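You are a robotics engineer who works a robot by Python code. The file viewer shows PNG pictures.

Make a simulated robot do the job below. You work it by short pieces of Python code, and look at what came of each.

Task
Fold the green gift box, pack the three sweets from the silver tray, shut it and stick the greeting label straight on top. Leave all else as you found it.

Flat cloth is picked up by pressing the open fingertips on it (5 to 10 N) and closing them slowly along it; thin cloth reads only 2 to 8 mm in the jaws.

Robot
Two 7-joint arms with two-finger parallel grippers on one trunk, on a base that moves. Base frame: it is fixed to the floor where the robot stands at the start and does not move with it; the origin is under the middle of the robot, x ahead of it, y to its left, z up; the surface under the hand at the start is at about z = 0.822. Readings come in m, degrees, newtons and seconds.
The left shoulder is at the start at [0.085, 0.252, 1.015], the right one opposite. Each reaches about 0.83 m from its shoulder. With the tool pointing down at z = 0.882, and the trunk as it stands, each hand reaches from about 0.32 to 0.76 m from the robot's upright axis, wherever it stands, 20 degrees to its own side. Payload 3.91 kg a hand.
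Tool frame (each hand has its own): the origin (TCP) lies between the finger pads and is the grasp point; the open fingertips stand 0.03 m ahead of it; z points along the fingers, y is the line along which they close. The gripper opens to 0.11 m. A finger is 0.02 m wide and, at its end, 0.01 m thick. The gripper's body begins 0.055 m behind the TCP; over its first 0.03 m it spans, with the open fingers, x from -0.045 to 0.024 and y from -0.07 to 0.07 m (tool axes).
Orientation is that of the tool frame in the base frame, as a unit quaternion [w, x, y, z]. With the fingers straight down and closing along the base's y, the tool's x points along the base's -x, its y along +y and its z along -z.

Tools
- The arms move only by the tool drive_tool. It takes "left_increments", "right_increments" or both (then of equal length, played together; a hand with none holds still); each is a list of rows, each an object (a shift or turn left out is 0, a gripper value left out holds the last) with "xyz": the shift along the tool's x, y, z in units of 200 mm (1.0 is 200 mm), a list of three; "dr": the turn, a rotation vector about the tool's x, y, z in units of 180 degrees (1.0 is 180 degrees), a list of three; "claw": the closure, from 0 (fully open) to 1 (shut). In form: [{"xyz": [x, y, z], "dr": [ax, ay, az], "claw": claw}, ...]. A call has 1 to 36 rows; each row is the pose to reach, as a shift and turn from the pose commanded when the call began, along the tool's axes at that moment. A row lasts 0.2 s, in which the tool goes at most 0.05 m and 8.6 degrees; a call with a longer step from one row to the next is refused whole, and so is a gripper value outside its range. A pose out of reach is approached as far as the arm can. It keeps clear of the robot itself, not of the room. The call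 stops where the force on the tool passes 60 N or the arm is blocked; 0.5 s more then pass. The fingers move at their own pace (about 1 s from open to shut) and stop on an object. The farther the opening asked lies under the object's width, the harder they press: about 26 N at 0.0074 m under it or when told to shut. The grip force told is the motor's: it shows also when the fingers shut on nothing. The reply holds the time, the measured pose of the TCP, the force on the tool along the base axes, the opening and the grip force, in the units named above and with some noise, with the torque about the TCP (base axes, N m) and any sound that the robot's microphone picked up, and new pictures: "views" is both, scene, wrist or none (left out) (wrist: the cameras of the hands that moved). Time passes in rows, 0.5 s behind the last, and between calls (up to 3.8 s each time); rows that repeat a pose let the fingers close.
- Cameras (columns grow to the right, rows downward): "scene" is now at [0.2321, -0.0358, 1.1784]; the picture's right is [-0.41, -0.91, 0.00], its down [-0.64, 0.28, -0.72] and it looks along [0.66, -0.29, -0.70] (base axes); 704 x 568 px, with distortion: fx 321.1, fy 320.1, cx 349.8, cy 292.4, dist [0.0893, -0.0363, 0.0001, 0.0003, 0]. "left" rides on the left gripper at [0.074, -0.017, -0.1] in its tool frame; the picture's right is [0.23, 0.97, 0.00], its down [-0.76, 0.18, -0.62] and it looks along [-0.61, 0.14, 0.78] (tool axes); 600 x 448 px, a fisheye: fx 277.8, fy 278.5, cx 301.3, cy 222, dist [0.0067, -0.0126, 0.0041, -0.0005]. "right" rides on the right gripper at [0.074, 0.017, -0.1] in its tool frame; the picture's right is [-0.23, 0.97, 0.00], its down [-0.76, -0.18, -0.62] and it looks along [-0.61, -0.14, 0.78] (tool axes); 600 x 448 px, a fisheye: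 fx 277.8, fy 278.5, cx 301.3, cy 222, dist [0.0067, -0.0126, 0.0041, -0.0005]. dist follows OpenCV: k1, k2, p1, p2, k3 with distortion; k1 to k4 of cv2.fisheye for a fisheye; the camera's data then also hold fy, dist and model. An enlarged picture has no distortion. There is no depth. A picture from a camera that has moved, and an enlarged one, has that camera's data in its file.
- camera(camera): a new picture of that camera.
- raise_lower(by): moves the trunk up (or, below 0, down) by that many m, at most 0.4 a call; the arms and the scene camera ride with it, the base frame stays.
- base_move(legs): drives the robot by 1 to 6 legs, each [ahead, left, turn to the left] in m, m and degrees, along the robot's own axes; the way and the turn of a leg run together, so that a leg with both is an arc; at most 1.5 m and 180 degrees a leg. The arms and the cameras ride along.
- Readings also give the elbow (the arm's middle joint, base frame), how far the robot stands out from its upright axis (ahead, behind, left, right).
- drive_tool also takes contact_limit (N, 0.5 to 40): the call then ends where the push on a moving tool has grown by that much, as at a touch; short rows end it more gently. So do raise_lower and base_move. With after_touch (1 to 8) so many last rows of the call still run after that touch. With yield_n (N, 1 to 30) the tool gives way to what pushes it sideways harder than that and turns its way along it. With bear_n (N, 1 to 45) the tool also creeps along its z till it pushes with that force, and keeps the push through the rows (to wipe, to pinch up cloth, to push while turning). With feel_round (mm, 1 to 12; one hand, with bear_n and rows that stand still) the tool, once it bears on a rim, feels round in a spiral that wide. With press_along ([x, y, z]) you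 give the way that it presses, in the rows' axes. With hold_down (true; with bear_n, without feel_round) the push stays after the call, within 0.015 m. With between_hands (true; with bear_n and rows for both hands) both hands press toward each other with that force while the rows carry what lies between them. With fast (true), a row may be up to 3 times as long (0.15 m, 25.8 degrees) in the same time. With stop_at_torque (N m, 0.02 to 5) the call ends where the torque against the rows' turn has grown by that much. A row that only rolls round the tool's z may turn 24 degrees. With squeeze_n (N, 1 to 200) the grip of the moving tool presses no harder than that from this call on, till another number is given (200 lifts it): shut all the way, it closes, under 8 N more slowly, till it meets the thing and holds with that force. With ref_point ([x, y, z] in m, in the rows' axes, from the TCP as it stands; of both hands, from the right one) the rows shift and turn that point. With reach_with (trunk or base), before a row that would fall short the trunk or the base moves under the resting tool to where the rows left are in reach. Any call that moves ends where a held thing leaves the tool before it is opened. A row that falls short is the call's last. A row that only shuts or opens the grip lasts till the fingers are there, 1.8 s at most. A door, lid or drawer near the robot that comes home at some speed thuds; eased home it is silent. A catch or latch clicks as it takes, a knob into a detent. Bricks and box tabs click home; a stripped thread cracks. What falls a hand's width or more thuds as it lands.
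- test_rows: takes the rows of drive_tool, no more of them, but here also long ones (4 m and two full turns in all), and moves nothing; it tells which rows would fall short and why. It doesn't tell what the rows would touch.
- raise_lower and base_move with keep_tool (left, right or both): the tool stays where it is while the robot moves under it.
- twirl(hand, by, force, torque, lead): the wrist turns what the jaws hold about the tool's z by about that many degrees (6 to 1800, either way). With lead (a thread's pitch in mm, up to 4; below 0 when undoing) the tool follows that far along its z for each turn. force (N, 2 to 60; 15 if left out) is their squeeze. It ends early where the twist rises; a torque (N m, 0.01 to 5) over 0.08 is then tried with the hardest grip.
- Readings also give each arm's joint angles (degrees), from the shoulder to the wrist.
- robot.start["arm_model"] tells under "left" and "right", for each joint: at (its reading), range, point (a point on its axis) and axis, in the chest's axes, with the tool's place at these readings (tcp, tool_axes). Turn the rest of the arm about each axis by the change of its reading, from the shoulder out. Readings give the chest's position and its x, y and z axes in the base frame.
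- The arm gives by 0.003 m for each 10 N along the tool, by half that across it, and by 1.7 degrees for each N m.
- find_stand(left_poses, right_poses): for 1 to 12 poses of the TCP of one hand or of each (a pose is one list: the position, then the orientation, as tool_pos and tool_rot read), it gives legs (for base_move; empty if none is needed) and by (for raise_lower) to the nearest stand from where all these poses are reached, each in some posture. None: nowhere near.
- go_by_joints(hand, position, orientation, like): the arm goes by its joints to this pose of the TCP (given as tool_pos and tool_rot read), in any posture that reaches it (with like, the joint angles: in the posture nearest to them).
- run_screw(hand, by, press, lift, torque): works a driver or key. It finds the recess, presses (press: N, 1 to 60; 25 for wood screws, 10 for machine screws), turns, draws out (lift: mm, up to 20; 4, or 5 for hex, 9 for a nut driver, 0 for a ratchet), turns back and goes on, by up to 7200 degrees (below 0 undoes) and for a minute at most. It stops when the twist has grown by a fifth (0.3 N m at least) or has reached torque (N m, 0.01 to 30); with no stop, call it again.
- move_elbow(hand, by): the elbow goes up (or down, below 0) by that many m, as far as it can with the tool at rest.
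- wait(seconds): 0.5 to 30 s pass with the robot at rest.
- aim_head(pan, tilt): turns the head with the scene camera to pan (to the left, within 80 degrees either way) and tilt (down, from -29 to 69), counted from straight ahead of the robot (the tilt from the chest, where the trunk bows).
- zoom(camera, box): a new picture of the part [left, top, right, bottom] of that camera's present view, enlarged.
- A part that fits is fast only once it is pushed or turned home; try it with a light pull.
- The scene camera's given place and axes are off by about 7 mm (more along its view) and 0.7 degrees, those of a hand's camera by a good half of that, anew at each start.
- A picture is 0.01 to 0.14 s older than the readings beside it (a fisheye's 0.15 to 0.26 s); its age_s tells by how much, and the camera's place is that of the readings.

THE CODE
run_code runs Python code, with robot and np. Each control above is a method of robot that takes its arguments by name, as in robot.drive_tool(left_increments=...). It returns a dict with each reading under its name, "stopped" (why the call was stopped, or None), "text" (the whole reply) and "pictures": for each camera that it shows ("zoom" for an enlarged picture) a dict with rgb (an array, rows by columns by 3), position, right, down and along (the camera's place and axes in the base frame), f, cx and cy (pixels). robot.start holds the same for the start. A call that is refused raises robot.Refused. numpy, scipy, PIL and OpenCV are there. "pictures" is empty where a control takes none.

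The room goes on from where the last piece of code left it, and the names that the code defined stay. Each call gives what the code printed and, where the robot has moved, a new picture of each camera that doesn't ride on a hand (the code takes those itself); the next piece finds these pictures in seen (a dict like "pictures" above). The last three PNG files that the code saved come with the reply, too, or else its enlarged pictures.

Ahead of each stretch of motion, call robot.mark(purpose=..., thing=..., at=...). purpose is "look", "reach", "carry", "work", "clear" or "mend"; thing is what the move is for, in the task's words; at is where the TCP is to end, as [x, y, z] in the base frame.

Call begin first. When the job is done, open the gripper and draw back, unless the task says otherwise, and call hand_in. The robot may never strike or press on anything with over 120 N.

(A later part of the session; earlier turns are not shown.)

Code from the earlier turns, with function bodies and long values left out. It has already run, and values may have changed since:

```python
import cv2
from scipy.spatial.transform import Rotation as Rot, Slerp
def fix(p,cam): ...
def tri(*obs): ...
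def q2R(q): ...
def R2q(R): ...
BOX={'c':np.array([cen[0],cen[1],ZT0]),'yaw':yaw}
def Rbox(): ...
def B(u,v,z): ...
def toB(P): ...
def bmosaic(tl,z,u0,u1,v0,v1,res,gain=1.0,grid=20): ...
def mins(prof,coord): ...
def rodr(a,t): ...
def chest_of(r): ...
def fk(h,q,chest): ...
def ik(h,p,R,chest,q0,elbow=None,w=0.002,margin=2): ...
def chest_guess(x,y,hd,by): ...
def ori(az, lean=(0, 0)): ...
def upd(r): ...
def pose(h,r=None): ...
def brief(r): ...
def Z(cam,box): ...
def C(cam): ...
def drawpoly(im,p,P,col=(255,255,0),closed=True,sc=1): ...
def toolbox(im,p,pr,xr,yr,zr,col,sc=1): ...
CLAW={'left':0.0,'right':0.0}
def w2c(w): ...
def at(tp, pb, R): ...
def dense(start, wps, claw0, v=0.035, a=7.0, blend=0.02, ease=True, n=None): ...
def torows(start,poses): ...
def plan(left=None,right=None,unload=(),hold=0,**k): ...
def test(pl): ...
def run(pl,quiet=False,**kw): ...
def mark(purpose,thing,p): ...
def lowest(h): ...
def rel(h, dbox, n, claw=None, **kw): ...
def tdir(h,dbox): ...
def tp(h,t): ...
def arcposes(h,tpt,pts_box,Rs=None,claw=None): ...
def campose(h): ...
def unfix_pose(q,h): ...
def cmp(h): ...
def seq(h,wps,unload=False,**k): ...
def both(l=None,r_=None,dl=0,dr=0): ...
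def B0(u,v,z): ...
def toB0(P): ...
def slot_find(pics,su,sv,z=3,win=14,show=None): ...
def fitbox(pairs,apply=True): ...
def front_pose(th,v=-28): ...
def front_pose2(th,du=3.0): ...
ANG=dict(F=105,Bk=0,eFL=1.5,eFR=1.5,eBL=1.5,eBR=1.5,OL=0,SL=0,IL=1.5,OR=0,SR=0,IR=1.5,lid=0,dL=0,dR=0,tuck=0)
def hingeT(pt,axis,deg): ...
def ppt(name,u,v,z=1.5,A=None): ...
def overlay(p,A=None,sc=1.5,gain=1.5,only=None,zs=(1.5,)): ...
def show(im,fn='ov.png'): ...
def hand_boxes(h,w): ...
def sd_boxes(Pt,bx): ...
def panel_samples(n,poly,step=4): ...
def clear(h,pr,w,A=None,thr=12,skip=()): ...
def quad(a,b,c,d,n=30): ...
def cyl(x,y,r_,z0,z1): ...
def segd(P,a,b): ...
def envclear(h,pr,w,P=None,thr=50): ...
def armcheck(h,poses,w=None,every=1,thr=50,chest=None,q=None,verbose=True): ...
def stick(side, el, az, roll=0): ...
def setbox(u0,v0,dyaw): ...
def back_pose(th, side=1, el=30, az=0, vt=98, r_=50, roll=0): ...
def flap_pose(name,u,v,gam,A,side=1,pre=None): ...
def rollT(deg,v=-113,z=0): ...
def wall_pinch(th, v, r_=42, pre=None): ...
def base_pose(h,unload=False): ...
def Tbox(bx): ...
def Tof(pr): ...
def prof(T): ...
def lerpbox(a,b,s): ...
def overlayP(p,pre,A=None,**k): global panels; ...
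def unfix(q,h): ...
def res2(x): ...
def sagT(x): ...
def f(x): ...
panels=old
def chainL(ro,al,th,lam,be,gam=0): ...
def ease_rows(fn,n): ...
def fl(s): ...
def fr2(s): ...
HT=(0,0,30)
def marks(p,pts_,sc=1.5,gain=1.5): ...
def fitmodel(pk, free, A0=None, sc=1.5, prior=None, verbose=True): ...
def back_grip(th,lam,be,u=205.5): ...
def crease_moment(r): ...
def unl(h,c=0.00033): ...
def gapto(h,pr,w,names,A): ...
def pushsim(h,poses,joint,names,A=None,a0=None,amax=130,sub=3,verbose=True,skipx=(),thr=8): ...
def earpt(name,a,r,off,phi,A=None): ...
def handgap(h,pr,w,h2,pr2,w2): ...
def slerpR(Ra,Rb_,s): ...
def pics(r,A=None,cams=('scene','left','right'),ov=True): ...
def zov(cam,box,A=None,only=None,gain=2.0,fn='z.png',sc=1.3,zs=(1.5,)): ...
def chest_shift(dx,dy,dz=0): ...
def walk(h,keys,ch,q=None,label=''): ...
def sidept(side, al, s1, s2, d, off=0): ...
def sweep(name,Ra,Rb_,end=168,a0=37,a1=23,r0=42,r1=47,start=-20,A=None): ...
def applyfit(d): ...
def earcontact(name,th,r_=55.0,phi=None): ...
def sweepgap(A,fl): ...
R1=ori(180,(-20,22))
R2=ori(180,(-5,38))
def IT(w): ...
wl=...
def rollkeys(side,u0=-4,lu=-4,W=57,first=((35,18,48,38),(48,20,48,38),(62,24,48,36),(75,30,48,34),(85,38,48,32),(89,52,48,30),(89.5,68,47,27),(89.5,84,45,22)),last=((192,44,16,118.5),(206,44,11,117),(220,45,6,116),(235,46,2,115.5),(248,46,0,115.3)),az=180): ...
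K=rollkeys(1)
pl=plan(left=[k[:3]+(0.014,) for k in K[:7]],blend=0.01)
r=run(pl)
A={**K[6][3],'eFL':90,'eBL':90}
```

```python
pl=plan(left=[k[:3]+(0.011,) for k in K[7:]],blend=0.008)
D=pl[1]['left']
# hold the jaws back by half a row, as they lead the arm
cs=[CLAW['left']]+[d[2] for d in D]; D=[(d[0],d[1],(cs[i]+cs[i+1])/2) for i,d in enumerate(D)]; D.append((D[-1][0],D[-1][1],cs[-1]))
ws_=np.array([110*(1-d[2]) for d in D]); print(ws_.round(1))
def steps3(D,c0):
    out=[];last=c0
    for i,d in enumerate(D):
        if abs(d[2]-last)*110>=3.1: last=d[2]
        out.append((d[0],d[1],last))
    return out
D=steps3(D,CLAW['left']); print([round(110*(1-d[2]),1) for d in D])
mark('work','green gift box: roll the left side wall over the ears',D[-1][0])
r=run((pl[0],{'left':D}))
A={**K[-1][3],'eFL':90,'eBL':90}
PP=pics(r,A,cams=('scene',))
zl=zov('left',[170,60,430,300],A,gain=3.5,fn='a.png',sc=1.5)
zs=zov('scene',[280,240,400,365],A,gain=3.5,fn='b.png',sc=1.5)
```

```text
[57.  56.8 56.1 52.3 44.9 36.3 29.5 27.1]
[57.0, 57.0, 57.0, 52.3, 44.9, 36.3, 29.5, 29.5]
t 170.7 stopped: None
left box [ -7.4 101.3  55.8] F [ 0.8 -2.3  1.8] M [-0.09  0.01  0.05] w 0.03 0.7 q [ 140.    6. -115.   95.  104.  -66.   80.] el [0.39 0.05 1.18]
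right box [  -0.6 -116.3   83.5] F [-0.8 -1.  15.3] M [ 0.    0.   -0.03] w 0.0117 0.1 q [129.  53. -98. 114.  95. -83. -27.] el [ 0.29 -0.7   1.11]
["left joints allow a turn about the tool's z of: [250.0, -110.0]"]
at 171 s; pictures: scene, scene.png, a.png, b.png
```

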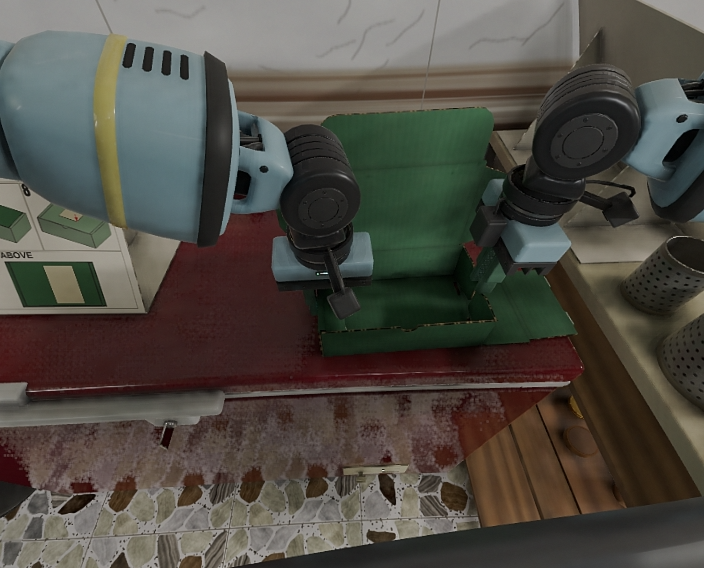

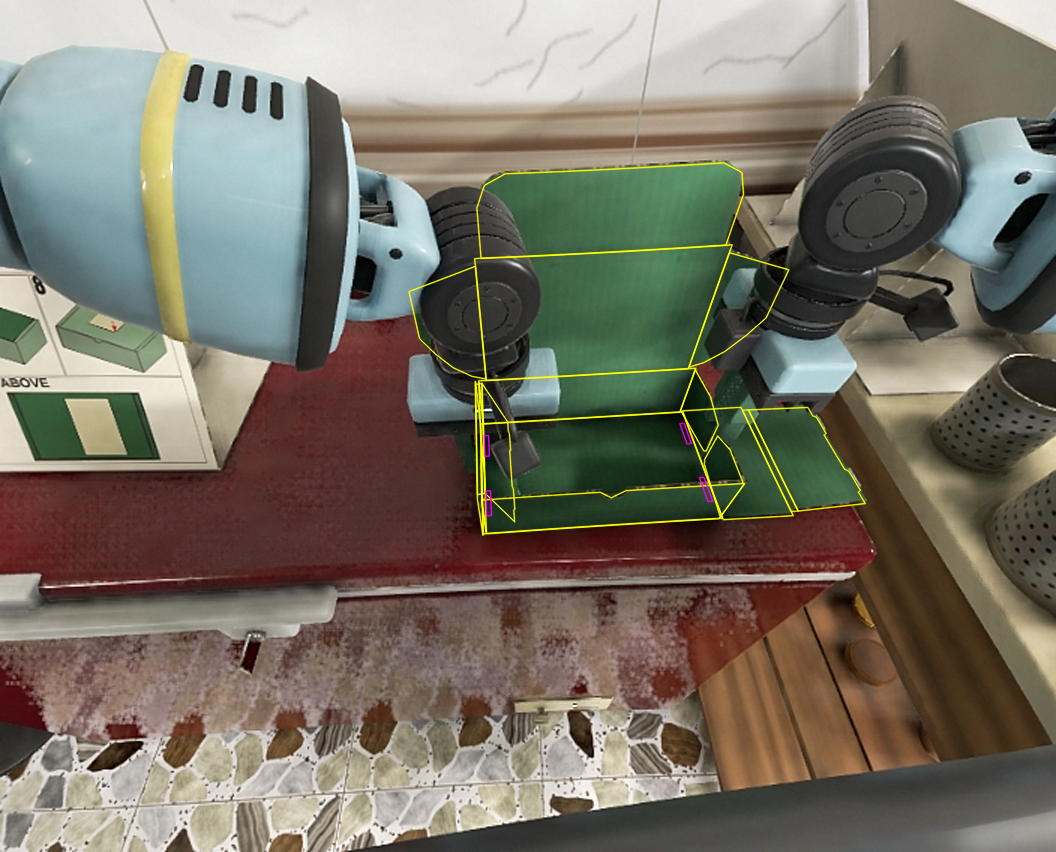

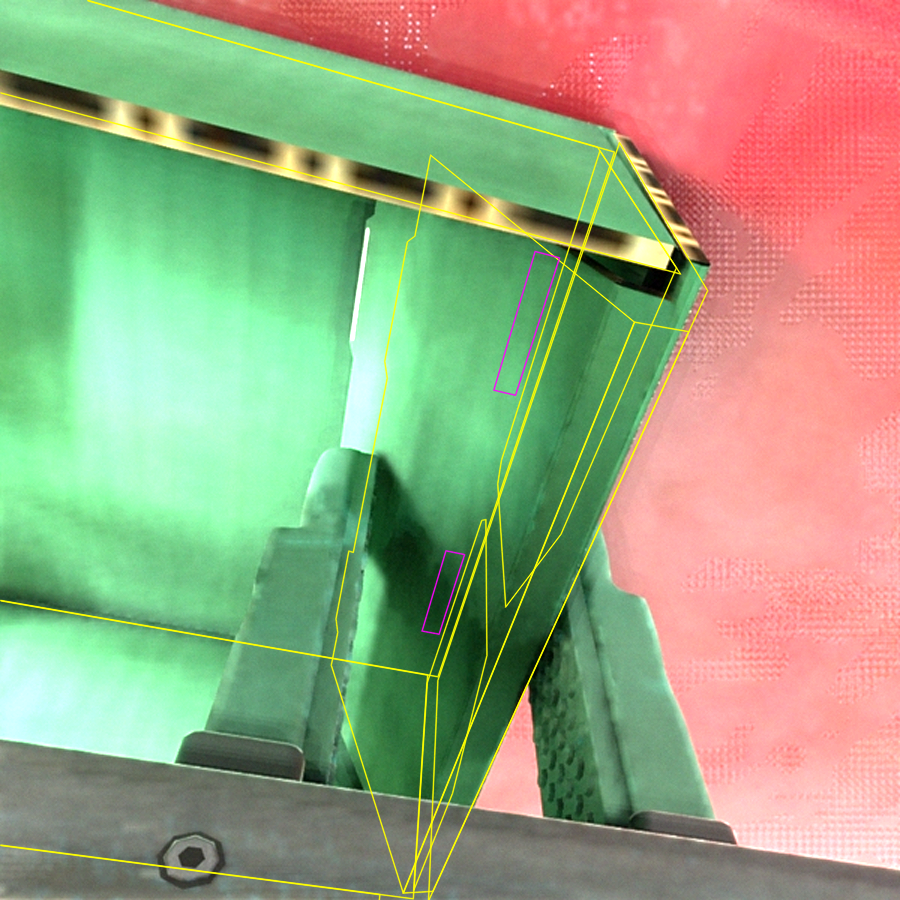

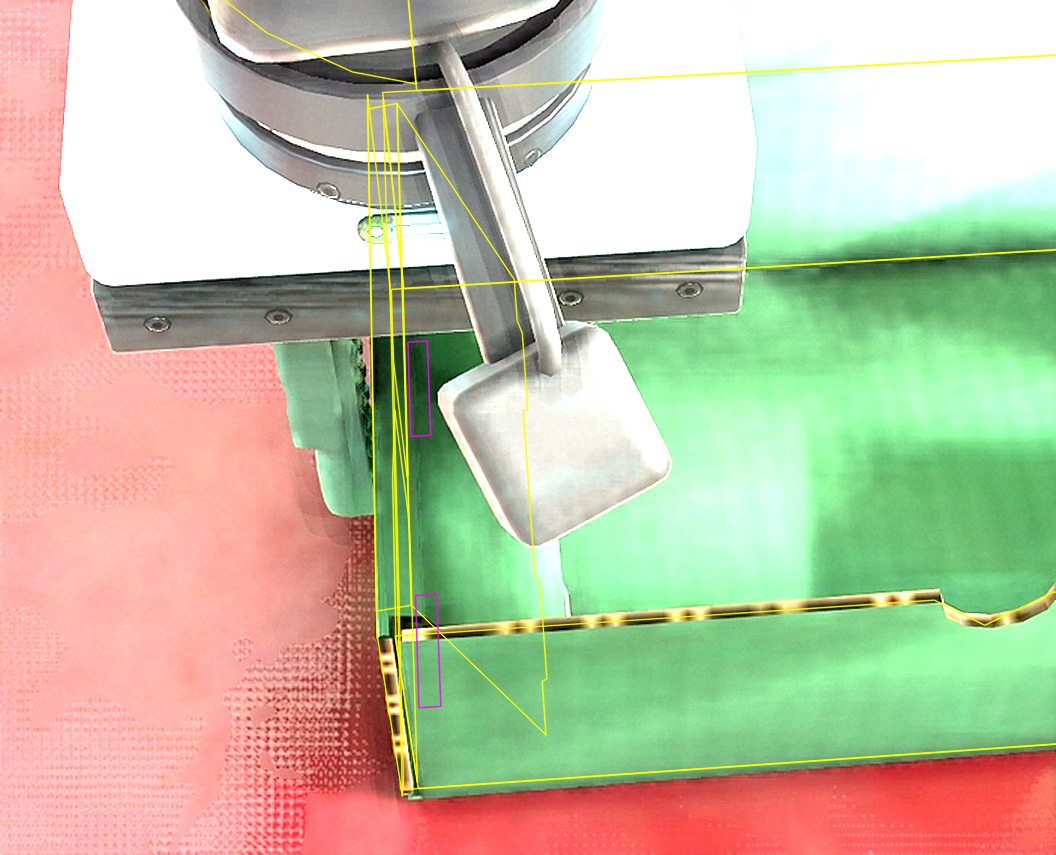

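```python
t0=tp('left',HT); R=pose('left')[1]
ws_=[27,23,19,15,11.5,7,0,0]
vs=[102.6,104.5,106.3,108.2,109.6,109.8,109.8,109.8]
ws_[0]=26.3
pl=arcposes('left',HT,[(t0[0],v_,t0[2]) for v_ in vs],claw=[w2c(x) for x in ws_])
mark('work','green gift box: left tabs into their slots',pl[1]['left'][-1][0])
r=run(pl); print(r['text'][:300])
A={'OL':90,'SL':90,'IL':90,'eFL':90,'eBL':90}
zl=zov('left',[210,60,410,260],A,gain=3.5,fn='a.png',sc=1.5)
zs=zov('scene',[280,240,400,365],A,gain=3.5,fn='b.png',sc=1.5)
```

```text
t 172.8 stopped: None
left box [ -7.1 108.8  56.1] F [ 0.5 -3.2  4.7] M [-0.53  0.15  0.07] w 0.0147 20.4 q [ 140.    8. -116.   96.  104.  -64.   80.] el [0.39 0.06 1.18]
right box [  -0.5 -116.4   83.4] F [-1.4 -0.3 14.5] M [-0.    0.04 -0.01] w 0.0118 0.0 q [129.  53. -98. 114.  95. -83. -27.] el [ 0.29 -0.71  1.11]
["left joints allow a turn about the tool's z of: [250.0, -110.0]"]
time_s: 172.8
left_tool_pos: [0.4777, -0.216, 0.8781]
left_tool_rot: [0.035, 0.022, 0.999, -0.012]
left_contact_force: [0.3, -3.2, 4.7]
left_mean force: [1.24, -3.14, 3.85]
left_moment: [-0.52, 0.18, 0.07]
left_grip_width: 0.0147
left_grasp_force: 20.4
left_joint angles: [140.0, 7.7, -115.7, 96.3, 1
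at 173 s; pictures: scene, a.png, b.png
```

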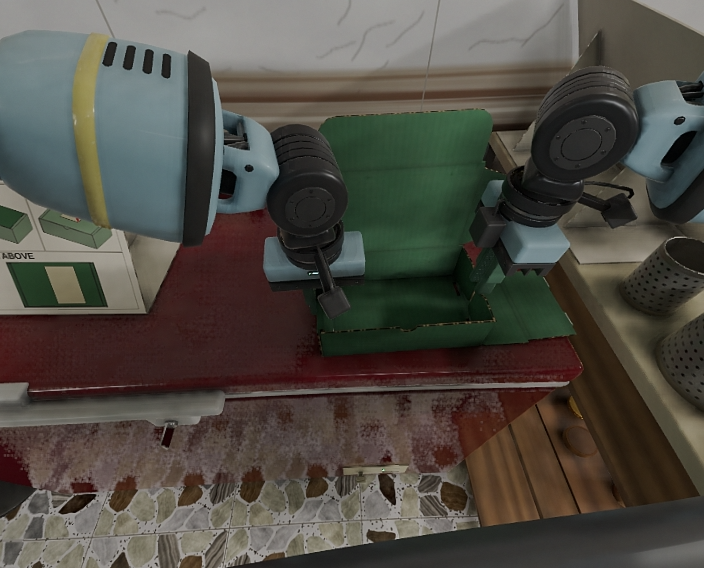

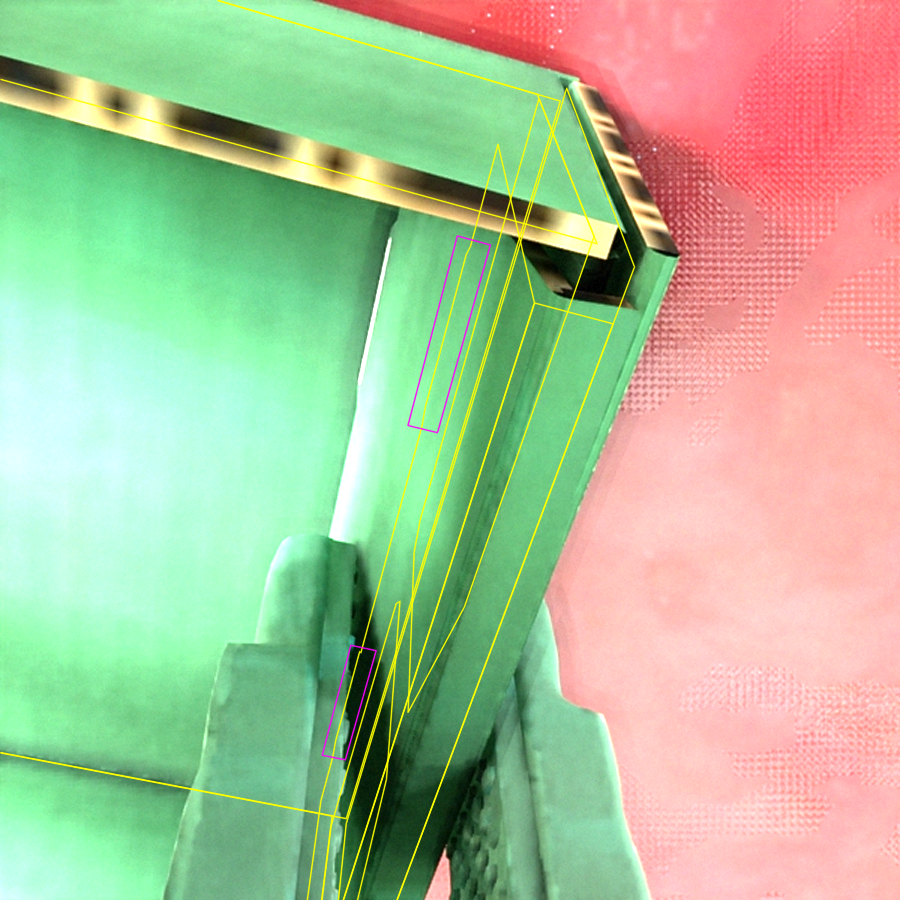

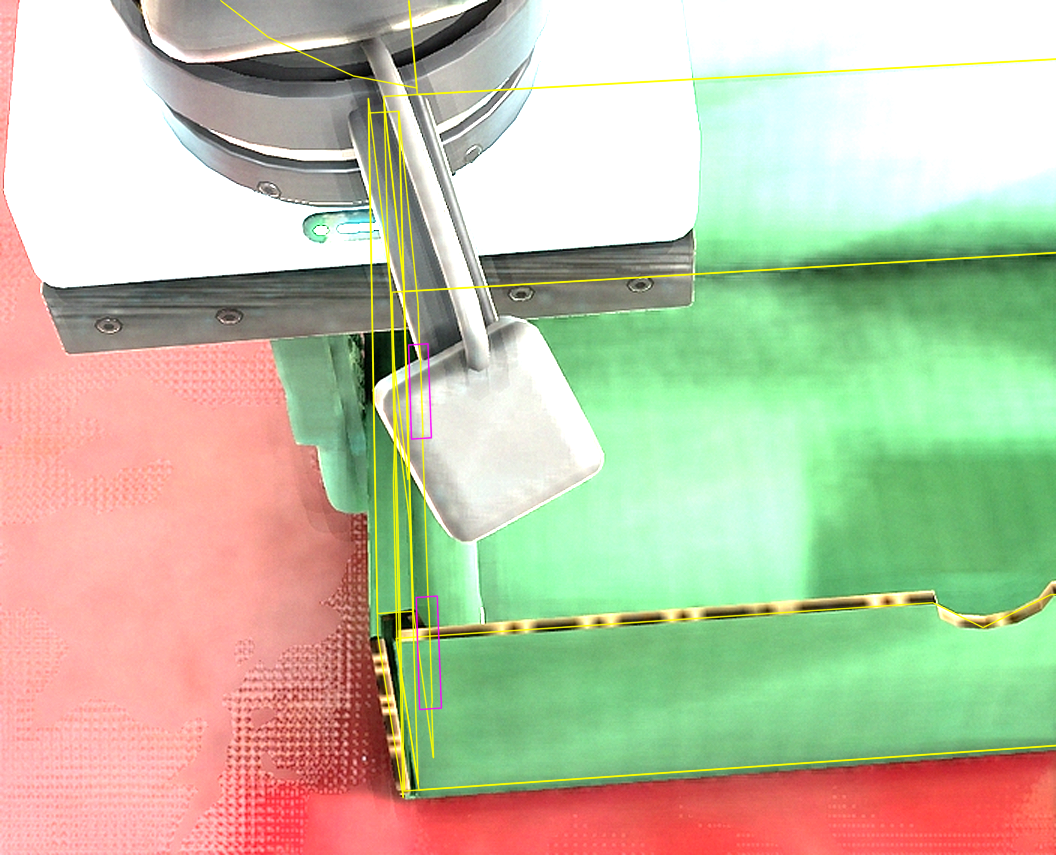

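```python
pL,RL=unl('left'); t0=toB(pL+RL@np.array([0,0,.03])); print(t0,(Rbox().T@RL)[:,2])
Ra=ori(180,(-4,2)); Rb2=ori(180,(-4,4.5))
poses=[at(HT,(t0[0],t0[1]-0.5,t0[2]+0.8),Ra)+(1.0,),at(HT,(t0[0],t0[1]-0.7,t0[2]+1.6),Rb2)+(1.0,),at(HT,(t0[0],t0[1]-0.7,t0[2]+1.6),Rb2)+(1.0,)]
mark('work','green gift box: left tabs into their slots',poses[-1][0])
r=run(({'left':(pL,RL)},{'left':poses}),squeeze_n=200); print(tp('left',HT))
zl=zov('left',[210,60,410,260],A,gain=3.5,fn='a.png',sc=1.5)
```

```text
[ -4.9562 109.7089  24.6344] [ 0.0751 -0.0063 -0.9972]
t 174.0 stopped: None
left box [ -6.5 110.5  57.3] F [-0.7  2.4  1. ] M [ 0.6  -0.08  0.13] w 0.0105 23.9 q [ 139.   10. -115.   97.  104.  -63.   79.] el [0.39 0.07 1.18]
right box [  -0.5 -116.3   83.4] F [-1.4 -0.9 15.7] M [ 0.01  0.01 -0.02] w 0.0118 0.0 q [129.  53. -98. 114.  95. -83. -27.] el [ 0.29 -0.71  1.11]
["left joints allow a turn about the tool's z of: [250.0, -120.0]"]
[ -4.5772 108.8548  27.4084]
at 174 s; pictures: scene, a.png
```

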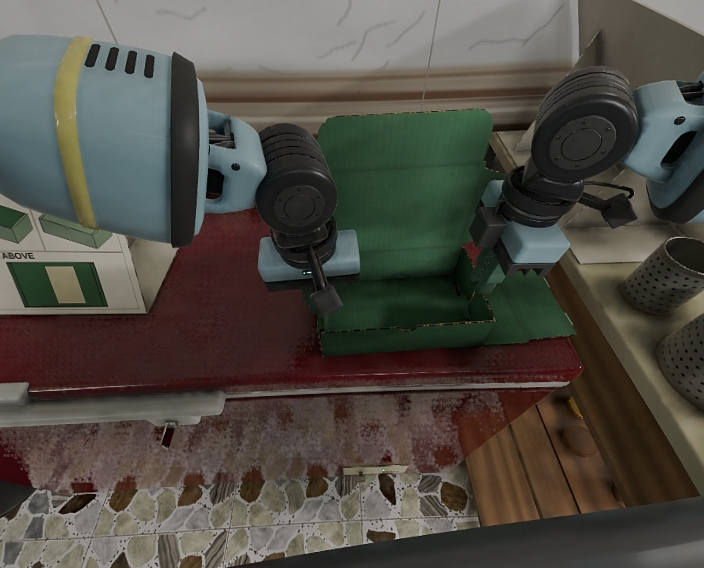

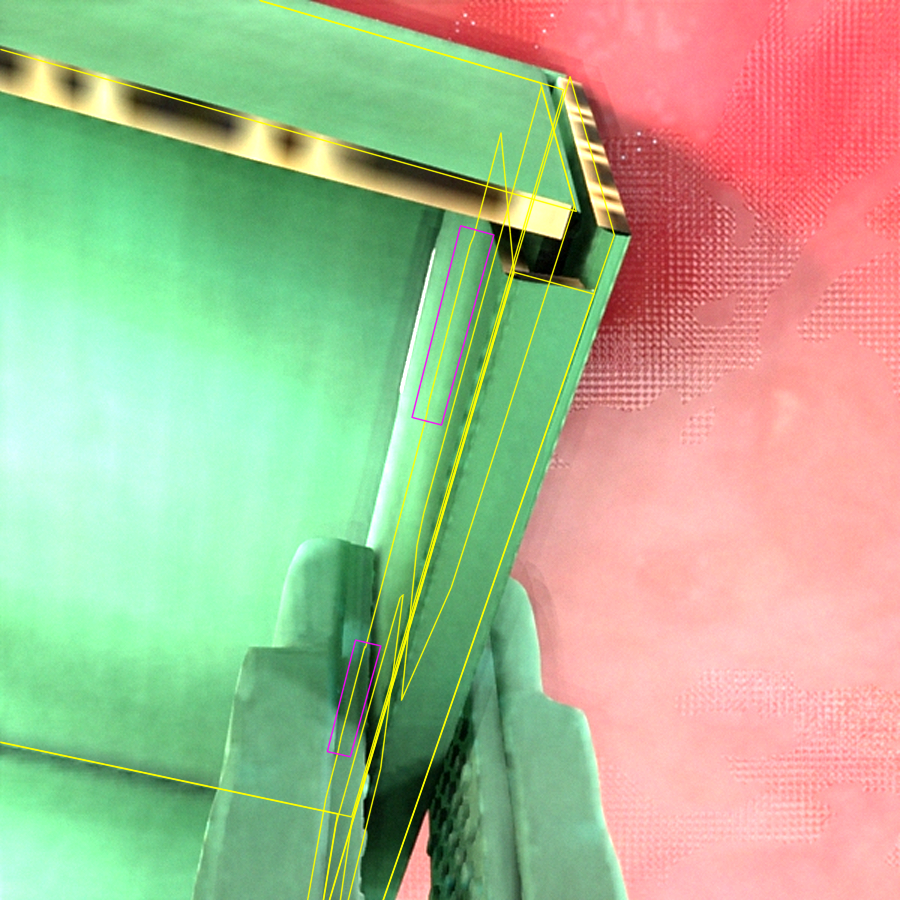

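```python
st=poses[-1][:2]
poses=[at(HT,(t0[0],109.3,t0[2]+1.6),ori(180,(-4,2)))+(1.0,),at(HT,(t0[0],109.8,t0[2]+1.0),ori(180,(-4,0)))+(1.0,),at(HT,(t0[0],110.4,t0[2]-0.5),ori(180,(-4,-1.5)))+(1.0,),at(HT,(t0[0],110.4,t0[2]-2),ori(180,(-4,-1.5)))+(1.0,)]
mark('work','green gift box: left tabs into their slots',poses[-1][0])
r=run(({'left':st},{'left':poses})); print(tp('left',HT))
zl=zov('left',[210,60,410,260],A,gain=3.5,fn='a.png',sc=1.5)
zr=zov('right',[250,300,380,400],A,gain=3.5,fn='b.png',sc=1.5)
```

```text
t 175.1 stopped: None
left box [ -6.1 110.3  57.1] F [3.3 5.1 8.9] M [-0.35  0.3   0.12] w 0.0089 20.2 q [ 140.    7. -116.   95.  104.  -67.   79.] el [0.39 0.06 1.18]
right box [  -0.4 -115.9   83.6] F [-0.7 -1.5 15.5] M [ 0.03  0.   -0.04] w 0.0121 0.1 q [129.  53. -98. 114.  95. -83. -27.] el [ 0.29 -0.71  1.11]
["left joints allow a turn about the tool's z of: [250.0, -110.0]"]
[ -4.1665 110.889   27.1702]
at 175 s; pictures: scene, a.png, b.png
```

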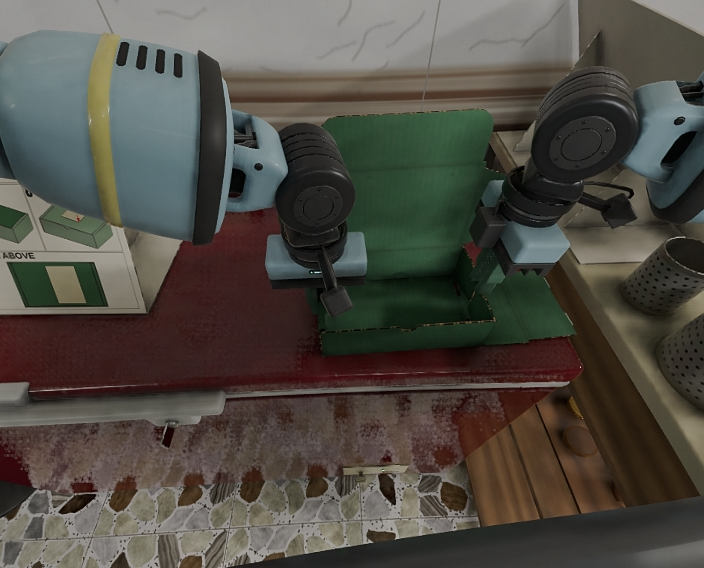

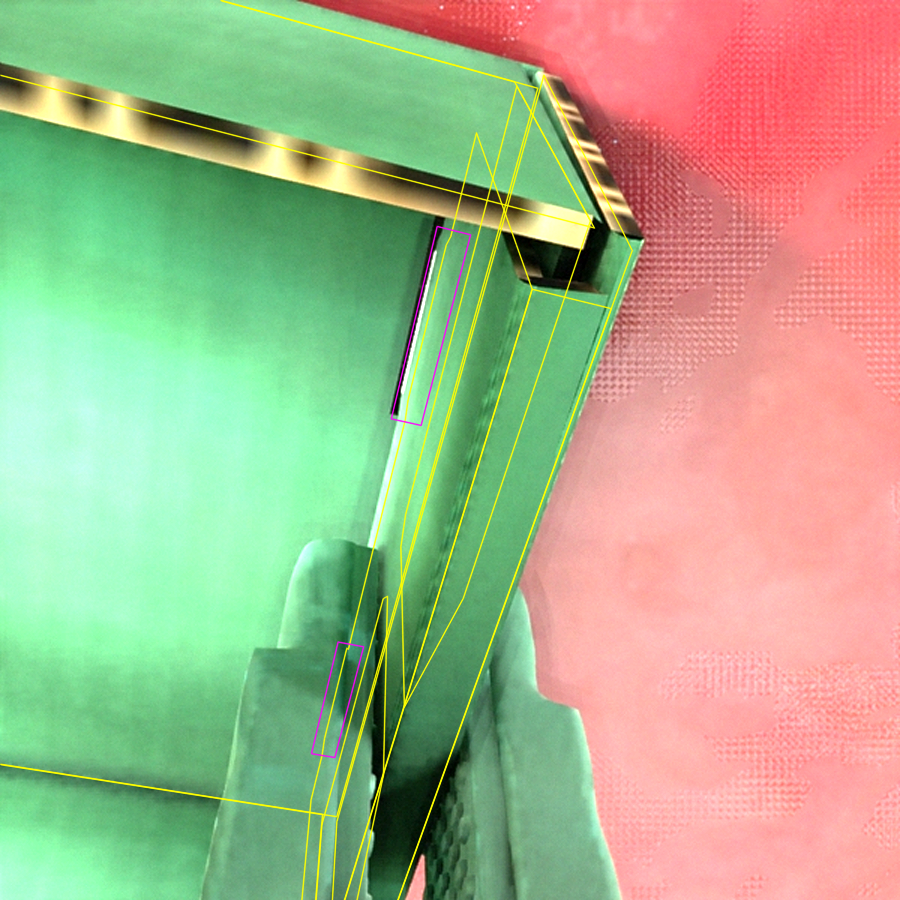

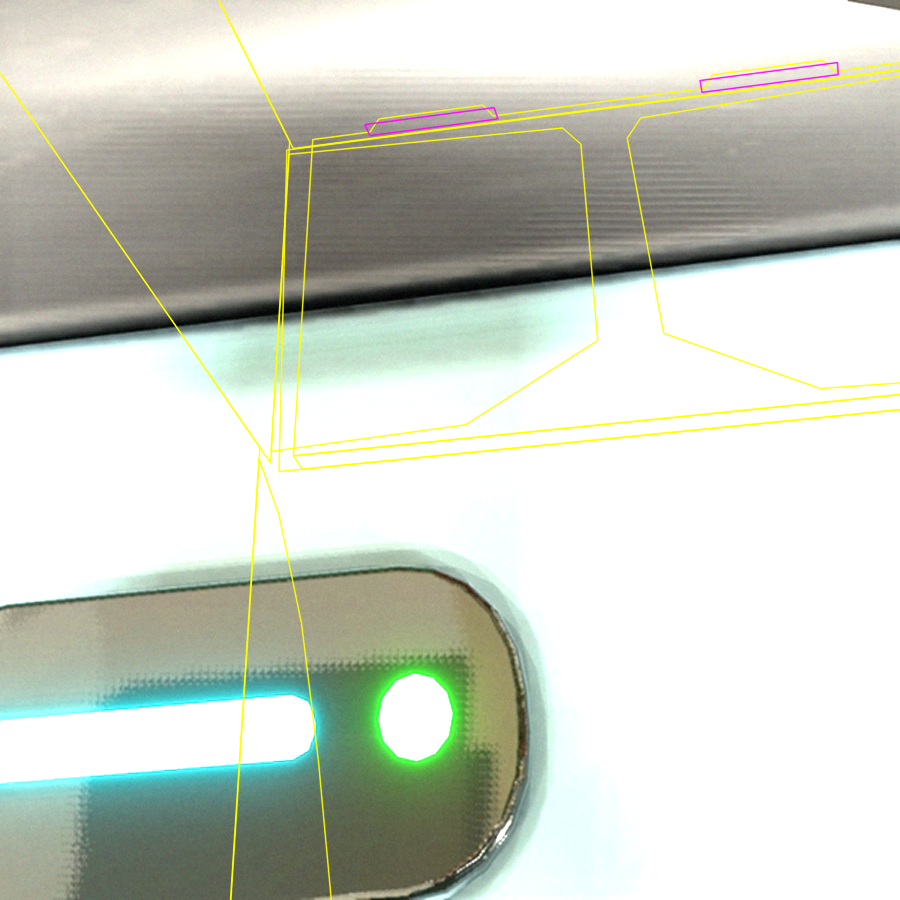

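```python
print([k for k in r.keys() if k not in ('text','pictures')])
st=poses[-1][:2]; Rq=ori(180,(-4,-1.0))
poses=[at(HT,(t0[0],110.8,t0[2]-2-dz),Rq)+(1.0,) for dz in (2.5,5,7.5,10)]
mark('work','green gift box: left tabs into their slots',poses[-1][0])
r=run(({'left':st},{'left':poses})); print(tp('left',HT))
zl=zov('left',[250,90,370,210],A,gain=3.5,fn='a.png',sc=1.5,only=['x'])
```

```text
['stopped', 'time_s', 'left_tool_pos', 'left_tool_rot', 'left_contact_force', 'left_moment', 'left_grip_width', 'left_grasp_force', 'left_joint angles', 'left_elbow', 'right_tool_pos', 'right_tool_rot', 'right_contact_force', 'right_moment', 'right_grip_width', 'right_grasp_force', 'right_joint angles', 'right_elbow', "left joints allow a turn about the tool's z of", 'trunk travel left (down, up)', 'robot x, y, heading', 'stands out', 'chest position', 'chest axes', 'head pan, tilt']
t 176.2 stopped: None
left box [ -7.3 109.9  56.3] F [-3.5  7.6 27.8] M [-0.25  0.13  0.08] w 0.009 20.9 q [ 140.    7. -116.   95.  104.  -67.   79.] el [0.39 0.06 1.18]
right box [  -0.6 -115.8   83.6] F [ 2.3 -1.4 14.1] M [ 0.05 -0.12  0.  ] w 0.0124 0.0 q [129.  53. -98. 114.  95. -82. -27.] el [ 0.29 -0.71  1.11]
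["left joints allow a turn about the tool's z of: [250.0, -110.0]", 'heard: click, click']
[ -5.1684 110.4724  26.3816]
at 176 s; pictures: scene, a.png
```

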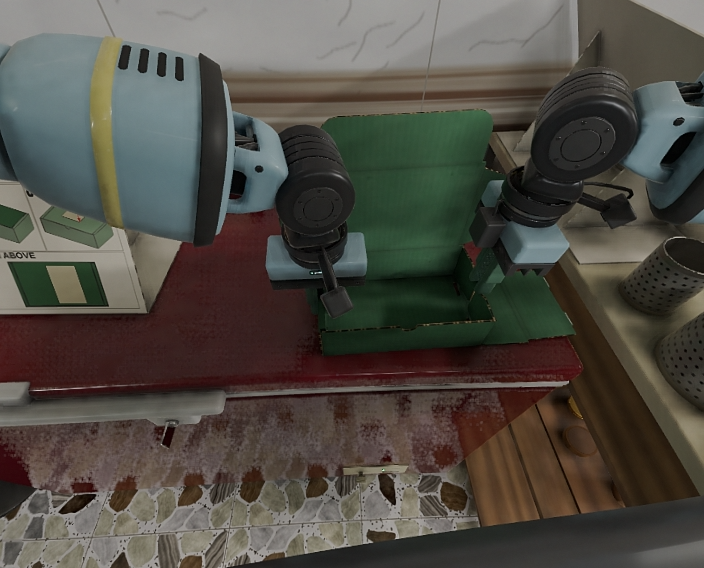

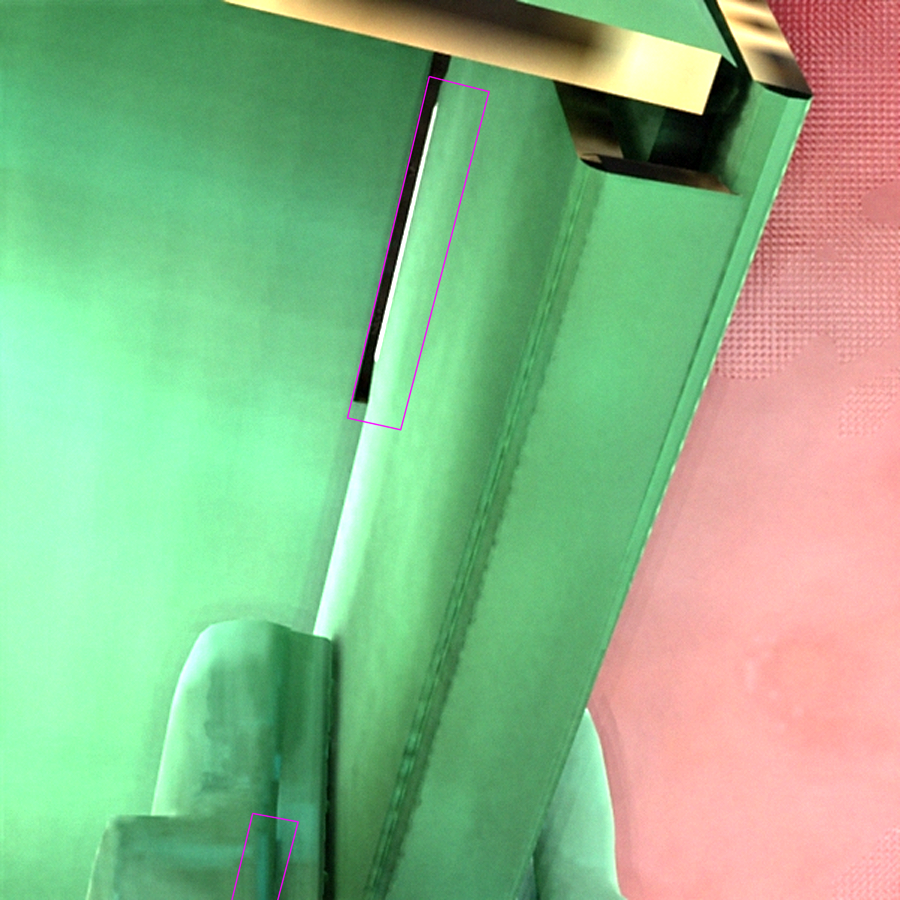

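```python
ANG.update({'OL':90,'SL':90,'IL':90,'eFL':90,'eBL':90,'F':87,'Bk':87})
pL,RL=pose('left'); pLu,RLu=unl('left')
Rb0=Rbox(); c0=BOX['c'].copy()
def boxmove(dv,du,roll,lift):
    # rigid motion of the box (world): roll about its left bottom edge, right end up
    piv=c0+Rb0@np.array([0,0.115,0]); Rr=Rot.from_rotvec(Rb0[:,0]*np.radians(-roll)).as_matrix(); sh=Rb0@np.array([du,dv,lift])/1000
    return lambda p,R:(piv+Rr@(p-piv)+sh,Rr@R)
DV,DU=92,18
M=[boxmove(0,0,0,0),boxmove(4,1,2,2),boxmove(DV*0.8,DU*0.8,5.5,3),boxmove(DV,DU,5.5,0.5)]
print(toB(M[-1](B(0,-251,2),np.eye(3))[0]))
wl=[M[0](pL,RL)+(1.0,0.005)]+[m(pL,RL)+(1.0,s) for m,s in zip(M[1:],(0.005,0.02,0.012))]
sl=((pLu,RLu),dense((pLu,RLu),wl,1.0,blend=0.01))
Rr1=ori(180,(-4,-45)); RR=pose('right')[1]
wr=[at(HT,(0,-114,75),RR)+(CLAW['right'],0.012), at(HT,(6,-140,100),slerpR(RR,Rr1,0.35))+(1.0,0.03), at(HT,(DU-4,-251+DV-28,62),slerpR(RR,Rr1,0.85))+(1.0,0.03), at(HT,(DU-4,-251+DV-14,20),Rr1)+(1.0,0.02)]
sr=seq('right',wr,unload=True,blend=0.012,a=8)
pl=both(sl,sr,dl=2)
for a,b in zip(pl[1]['left'],pl[1]['right']):
    Tw=lambda P:a[0]+a[1]@RL.T@(P-pL)
    print(toB(a[0]).round(0),'edge',toB(Tw(B(0,-251,2))).round(0),'R tip',toB(b[0]+b[1]@[0,0,.03]).round(0), clear('right',(pL+RL@a[1].T@(b[0]-a[0]),RL@a[1].T@b[1]),110*(1-b[2]),thr=10))
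qR=armcheck('right',pl[1]['right'],every=3,thr=60); qL=armcheck('left',pl[1]['left'],every=4,thr=60); test(pl)
```

```text
[  18.     -157.1233   37.5703]
[ -6. 107.  47.] edge [   1. -253.  -10.] R tip [  -1. -114.   55.] {'eFR:f+': 6.2, 'eBR:f-': 7.6}
[ -6. 107.  47.] edge [   1. -253.  -10.] R tip [  -0. -114.   67.] {}
[ -6. 108.  49.] edge [   0. -253.   -7.] R tip [   0. -116.   77.] {}
[ -7. 109.  54.] edge [   0. -251.   -1.] R tip [   1. -123.   83.] {}
[ -7. 112.  57.] edge [   0. -249.    8.] R tip [   3. -129.   89.] {'dR:body': 9.9}
[ -5. 121.  58.] edge [   2. -242.   18.] R tip [   4. -135.   95.] {}
[ -2. 140.  59.] edge [   5. -224.   24.] R tip [   6. -141.   98.] {}
[  2. 159.  59.] edge [   9. -205.   31.] R tip [   7. -149.   93.] {}
[  5. 178.  59.] edge [  12. -186.   37.] R tip [   8. -156.   86.] {}
[  8. 194.  59.] edge [  15. -170.   39.] R tip [   9. -164.   80.] {}
[ 10. 203.  58.] edge [  17. -161.   38.] R tip [  11. -172.   74.] {}
[ 11. 207.  57.] edge [  18. -157.   38.] R tip [  12. -180.   68.] {}
[ 11. 207.  57.] edge [  18. -157.   38.] R tip [  14. -185.   59.] {}
[ 11. 207.  57.] edge [  18. -157.   38.] R tip [  14. -180.   41.] {'table:f-': -4.9}
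[ 11. 207.  57.] edge [  18. -157.   38.] R tip [  14. -175.   27.] {'table:f-': -19.1}
[ 11. 207.  57.] edge [  18. -157.   38.] R tip [  14. -173.   20.] {'table:f-': -25.3}
0 [129.  53. -98. 114.  95. -83. -27.] err 0.000 0.0 el [ 0.29 -0.7   1.11] {}
3 [130.  55. -96. 110. 102. -84. -23.] err 0.000 0.0 el [ 0.28 -0.71  1.12] {}
6 [129.  60. -94. 105. 112. -83. -13.] err 0.000 0.0 el [ 0.26 -0.73  1.11] {}
9 [125.  67. -95. 102. 119. -76.  -3.] err 0.000 0.0 el [ 0.22 -0.75  1.1 ] {'card2:wjoint': 37, 'cups:cam': 58}
12 [121.  73. -96. 100. 127. -67.   6.] err 0.000 0.0 el [ 0.19 -0.77  1.08] {'card2:wjoint': 18, 'cups:body': 10}
15 [115.  74. -99. 102. 130. -55.  12.] err 0.000 0.0 el [ 0.19 -0.77  1.07] {'card2:wjoint': 47, 'table2:body': 18, 'cups:wrist': -3}
0 [ 139.    6. -116.   95.  103.  -66.   80.] err 0.000 0.0 el [0.39 0.05 1.18] {}
4 [ 140.    8. -115.   96.  104.  -66.   79.] err 0.000 0.0 el [0.39 0.06 1.18] {}
8 [ 140.   20. -117.  102.  102.  -63.   73.] err 0.000 0.0 el [0.38 0.14 1.18] {}
12 [ 140.   24. -118.  103.  101.  -62.   70.] err 0.000 0.0 el [0.37 0.16 1.18] {}
15 [ 140.   24. -118.  103.  101.  -62.   70.] err 0.000 0.0 el [0.37 0.16 1.18] {}
16 rows: every row is in reach
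at 176 s; pictures: scene
```

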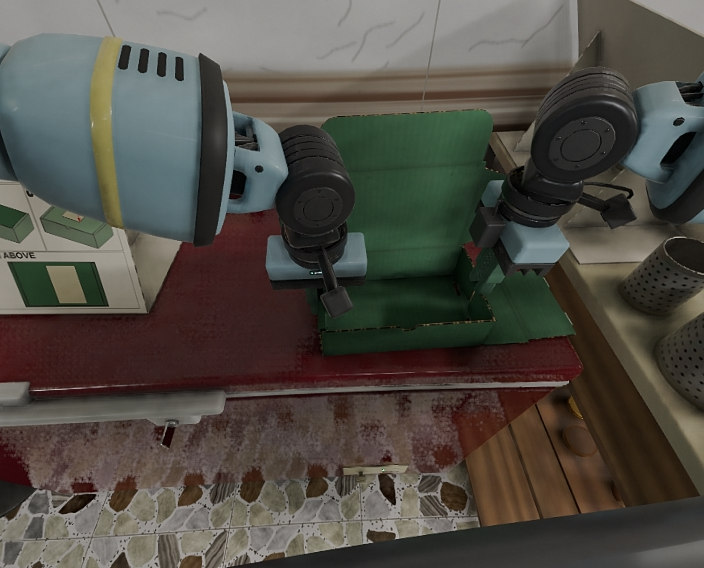

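```python
DV,DU,RO=108,14,8
M=[boxmove(0,0,0,0),boxmove(4,1,2.5,2),boxmove(DV*0.8,DU*0.8,RO,3),boxmove(DV,DU,RO,0.5)]
eg=toB(M[-1](B(0,-251,2),np.eye(3))[0]); print(eg)
wl=[M[0](pL,RL)+(1.0,0.005)]+[m(pL,RL)+(1.0,s) for m,s in zip(M[1:],(0.005,0.022,0.012))]
sl=((pLu,RLu),dense((pLu,RLu),wl,1.0,blend=0.01))
Rr1=ori(180,(-6,-32))
wr=[at(HT,(0,-114,77),RR)+(CLAW['right'],0.012), at(HT,(2,-132,104),slerpR(RR,Rr1,0.35))+(1.0,0.03), at(HT,(DU-4,eg[1]-22,78),slerpR(RR,Rr1,0.85))+(1.0,0.03), at(HT,(DU-4,eg[1]-10,34),Rr1)+(1.0,0.02)]
sr=seq('right',wr,unload=True,blend=0.012,a=8)
pl=both(sl,sr,dl=2)
for a,b in zip(pl[1]['left'],pl[1]['right']):
    Tw=lambda P:a[0]+a[1]@RL.T@(P-pL)
    c=clear('right',(pL+RL@a[1].T@(b[0]-a[0]),RL@a[1].T@b[1]),110*(1-b[2]),thr=12); c={k:v for k,v in c.items() if 'table' not in k}
    print(toB(a[0]).round(0),'edge',toB(Tw(B(0,-251,2))).round(0),'R tip',toB(b[0]+b[1]@[0,0,.03]).round(0),c)
qR=armcheck('right',pl[1]['right'],every=3,thr=60); qL=armcheck('left',pl[1]['left'],every=5,thr=60); test(pl)
```

```text
[  14.     -139.1598   53.4179]
[ -6. 107.  47.] edge [   1. -253.  -10.] R tip [  -1. -114.   55.] {'eFR:f+': 6.2, 'eBR:f-': 7.6}
[ -6. 107.  47.] edge [   1. -253.  -10.] R tip [  -0. -114.   67.] {}
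[ -6. 108.  49.] edge [   0. -253.   -7.] R tip [   0. -115.   78.] {}
[ -7. 109.  54.] edge [   0. -252.   -1.] R tip [   0. -119.   84.] {}
[ -7. 112.  57.] edge [   0. -250.    8.] R tip [   1. -124.   91.] {}
[ -6. 119.  58.] edge [   1. -244.   20.] R tip [   1. -128.   98.] {}
[ -4. 138.  59.] edge [   3. -226.   29.] R tip [   2. -132.  103.] {}
[ -1. 158.  59.] edge [   6. -206.   37.] R tip [   3. -137.   99.] {}
[  1. 179.  59.] edge [   8. -186.   46.] R tip [   4. -142.   95.] {}
[  3. 199.  59.] edge [  11. -166.   54.] R tip [   5. -147.   90.] {}
[  5. 213.  58.] edge [  12. -152.   55.] R tip [   7. -152.   86.] {}
[  6. 222.  57.] edge [  13. -143.   54.] R tip [   9. -157.   82.] {}
[  7. 226.  57.] edge [  14. -139.   53.] R tip [  10. -160.   74.] {}
[  7. 226.  57.] edge [  14. -139.   53.] R tip [  10. -155.   56.] {'IR:f+': 10.4}
[  7. 226.  57.] edge [  14. -139.   53.] R tip [  10. -151.   41.] {'IR:f+': 7.4}
[  7. 226.  57.] edge [  14. -139.   53.] R tip [  10. -149.   34.] {'IR:f+': 9.7}
0 [129.  53. -98. 114.  95. -83. -27.] err 0.000 0.0 el [ 0.29 -0.7   1.11] {}
3 [131.  54. -96. 112. 100. -84. -22.] err 0.000 0.0 el [ 0.28 -0.71  1.12] {}
6 [131.  59. -95. 109. 108. -83.  -7.] err 0.000 0.0 el [ 0.26 -0.73  1.12] {}
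9 [129.  65. -95. 108. 111. -76.   8.] err 0.000 0.0 el [ 0.23 -0.74  1.11] {}
12 [126.  70. -97. 109. 113. -67.  24.] err 0.000 0.0 el [ 0.21 -0.76  1.1 ] {'card2:wjoint': 57, 'cups:body': 58}
15 [ 122.   71. -100.  111.  110.  -57.   35.] err 0.000 0.0 el [ 0.2  -0.76  1.09] {'cups:body': 52}
0 [ 139.    6. -116.   95.  103.  -66.   80.] err 0.000 0.0 el [0.39 0.05 1.18] {}
5 [ 140.   10. -115.   97.  103.  -65.   79.] err 0.000 0.0 el [0.39 0.08 1.18] {}
10 [ 140.   27. -117.  105.  101.  -60.   70.] err 0.000 0.0 el [0.37 0.18 1.18] {}
15 [ 140.   29. -118.  106.  101.  -60.   68.] err 0.000 0.0 el [0.36 0.19 1.17] {}
16 rows: every row is in reach
at 176 s; pictures: scene
```

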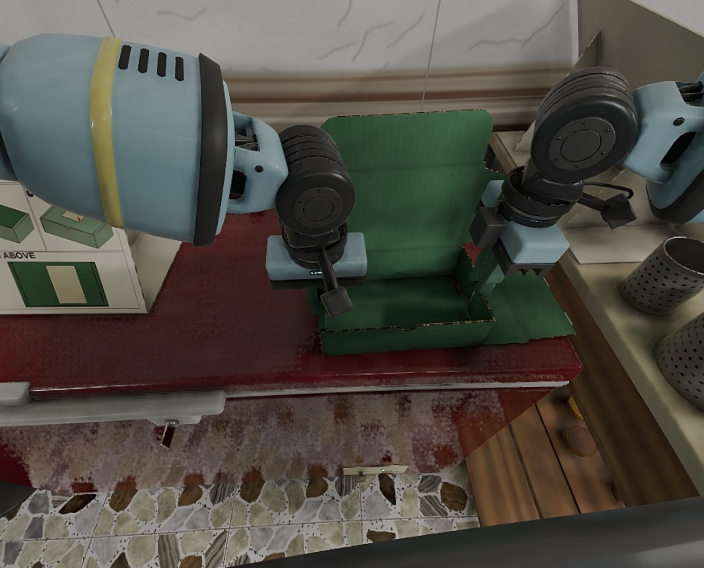

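```python
stL=poses[-1][:2]
sl=(stL,dense(stL,wl,1.0,blend=0.01))
stR=unl('right',0.00045)
wr=wr[:3]+[at(HT,(DU-4,eg[1]-18,40),Rr1)+(1.0,0.02)]
sr=(stR,dense(stR,wr,CLAW['right'],blend=0.012,a=8))
pl=both(sl,sr,dl=1)
print([ (toB(a[0])[2].round(0),toB(b[0]+b[1]@[0,0,.03])[2].round(0)) for a,b in zip(pl[1]['left'],pl[1]['right'])])
HOLD=(pL,RL,c0.copy(),BOX['yaw'])
mark('carry','green gift box',pl[1]['left'][-1][0])
r=run(pl)
BOX['c']=c0+Rb0@np.array([DU,DV,0])/1000
def overlayT(p,T,A=None,sc=1.5,gain=1.5):
    im=cv2.resize(p['rgb'],None,fx=sc,fy=sc,interpolation=cv2.INTER_CUBIC); im=np.clip(im.astype(float)*gain,0,255).astype(np.uint8)
    for n,(Tn,poly) in panels(A).items(): drawpoly(im,p,[B(*(T@Tn@np.array([a,b,1.5,1.]))[:3]) for a,b in poly],sc=sc)
    return im
Tr=np.eye(4); Tr[:3,:3]=Rot.from_rotvec([-np.radians(RO),0,0]).as_matrix(); Tr[:3,3]=np.array([0,115,0.5])-Tr[:3,:3]@np.array([0,115,0])
for c in ('scene','right','left'): show(overlayT(C(c),Tr),c+'.png')
```

```text
[(np.float64(43.0), np.float64(53.0)), (np.float64(45.0), np.float64(65.0)), (np.float64(50.0), np.float64(76.0)), (np.float64(54.0), np.float64(83.0)), (np.float64(57.0), np.float64(90.0)), (np.float64(58.0), np.float64(96.0)), (np.float64(59.0), np.float64(102.0)), (np.float64(59.0), np.float64(100.0)), (np.float64(59.0), np.float64(96.0)), (np.float64(59.0), np.float64(92.0)), (np.float64(58.0), np.float64(87.0)), (np.float64(57.0), np.float64(83.0)), (np.float64(57.0), np.float64(78.0)), (np.float64(57.0), np.float64(62.0)), (np.float64(57.0), np.float64(47.0)), (np.float64(57.0), np.float64(40.0))]
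t 180.4 stopped: None
left box [  6.9 225.8  58.7] F [ 0.3  0.2 -0.7] M [ 0.08  0.03 -0.03] w 0.0087 20.2 q [ 141.   29. -118.  106.  102.  -61.   68.] el [0.36 0.18 1.17]
right box [   6.6 -174.4   63. ] F [-0.4  0.4 -0.4] M [ 0.   -0.01  0.02] w 0.0002 20.5 q [123.  72. -99. 111. 111. -59.  34.] el [ 0.2  -0.77  1.08]
["left joints allow a turn about the tool's z of: [240.0, -120.0]", "right joints allow a turn about the tool's z of: [140.0, -200.0]"]
at 180 s; pictures: scene, scene.png, right.png, left.png
```

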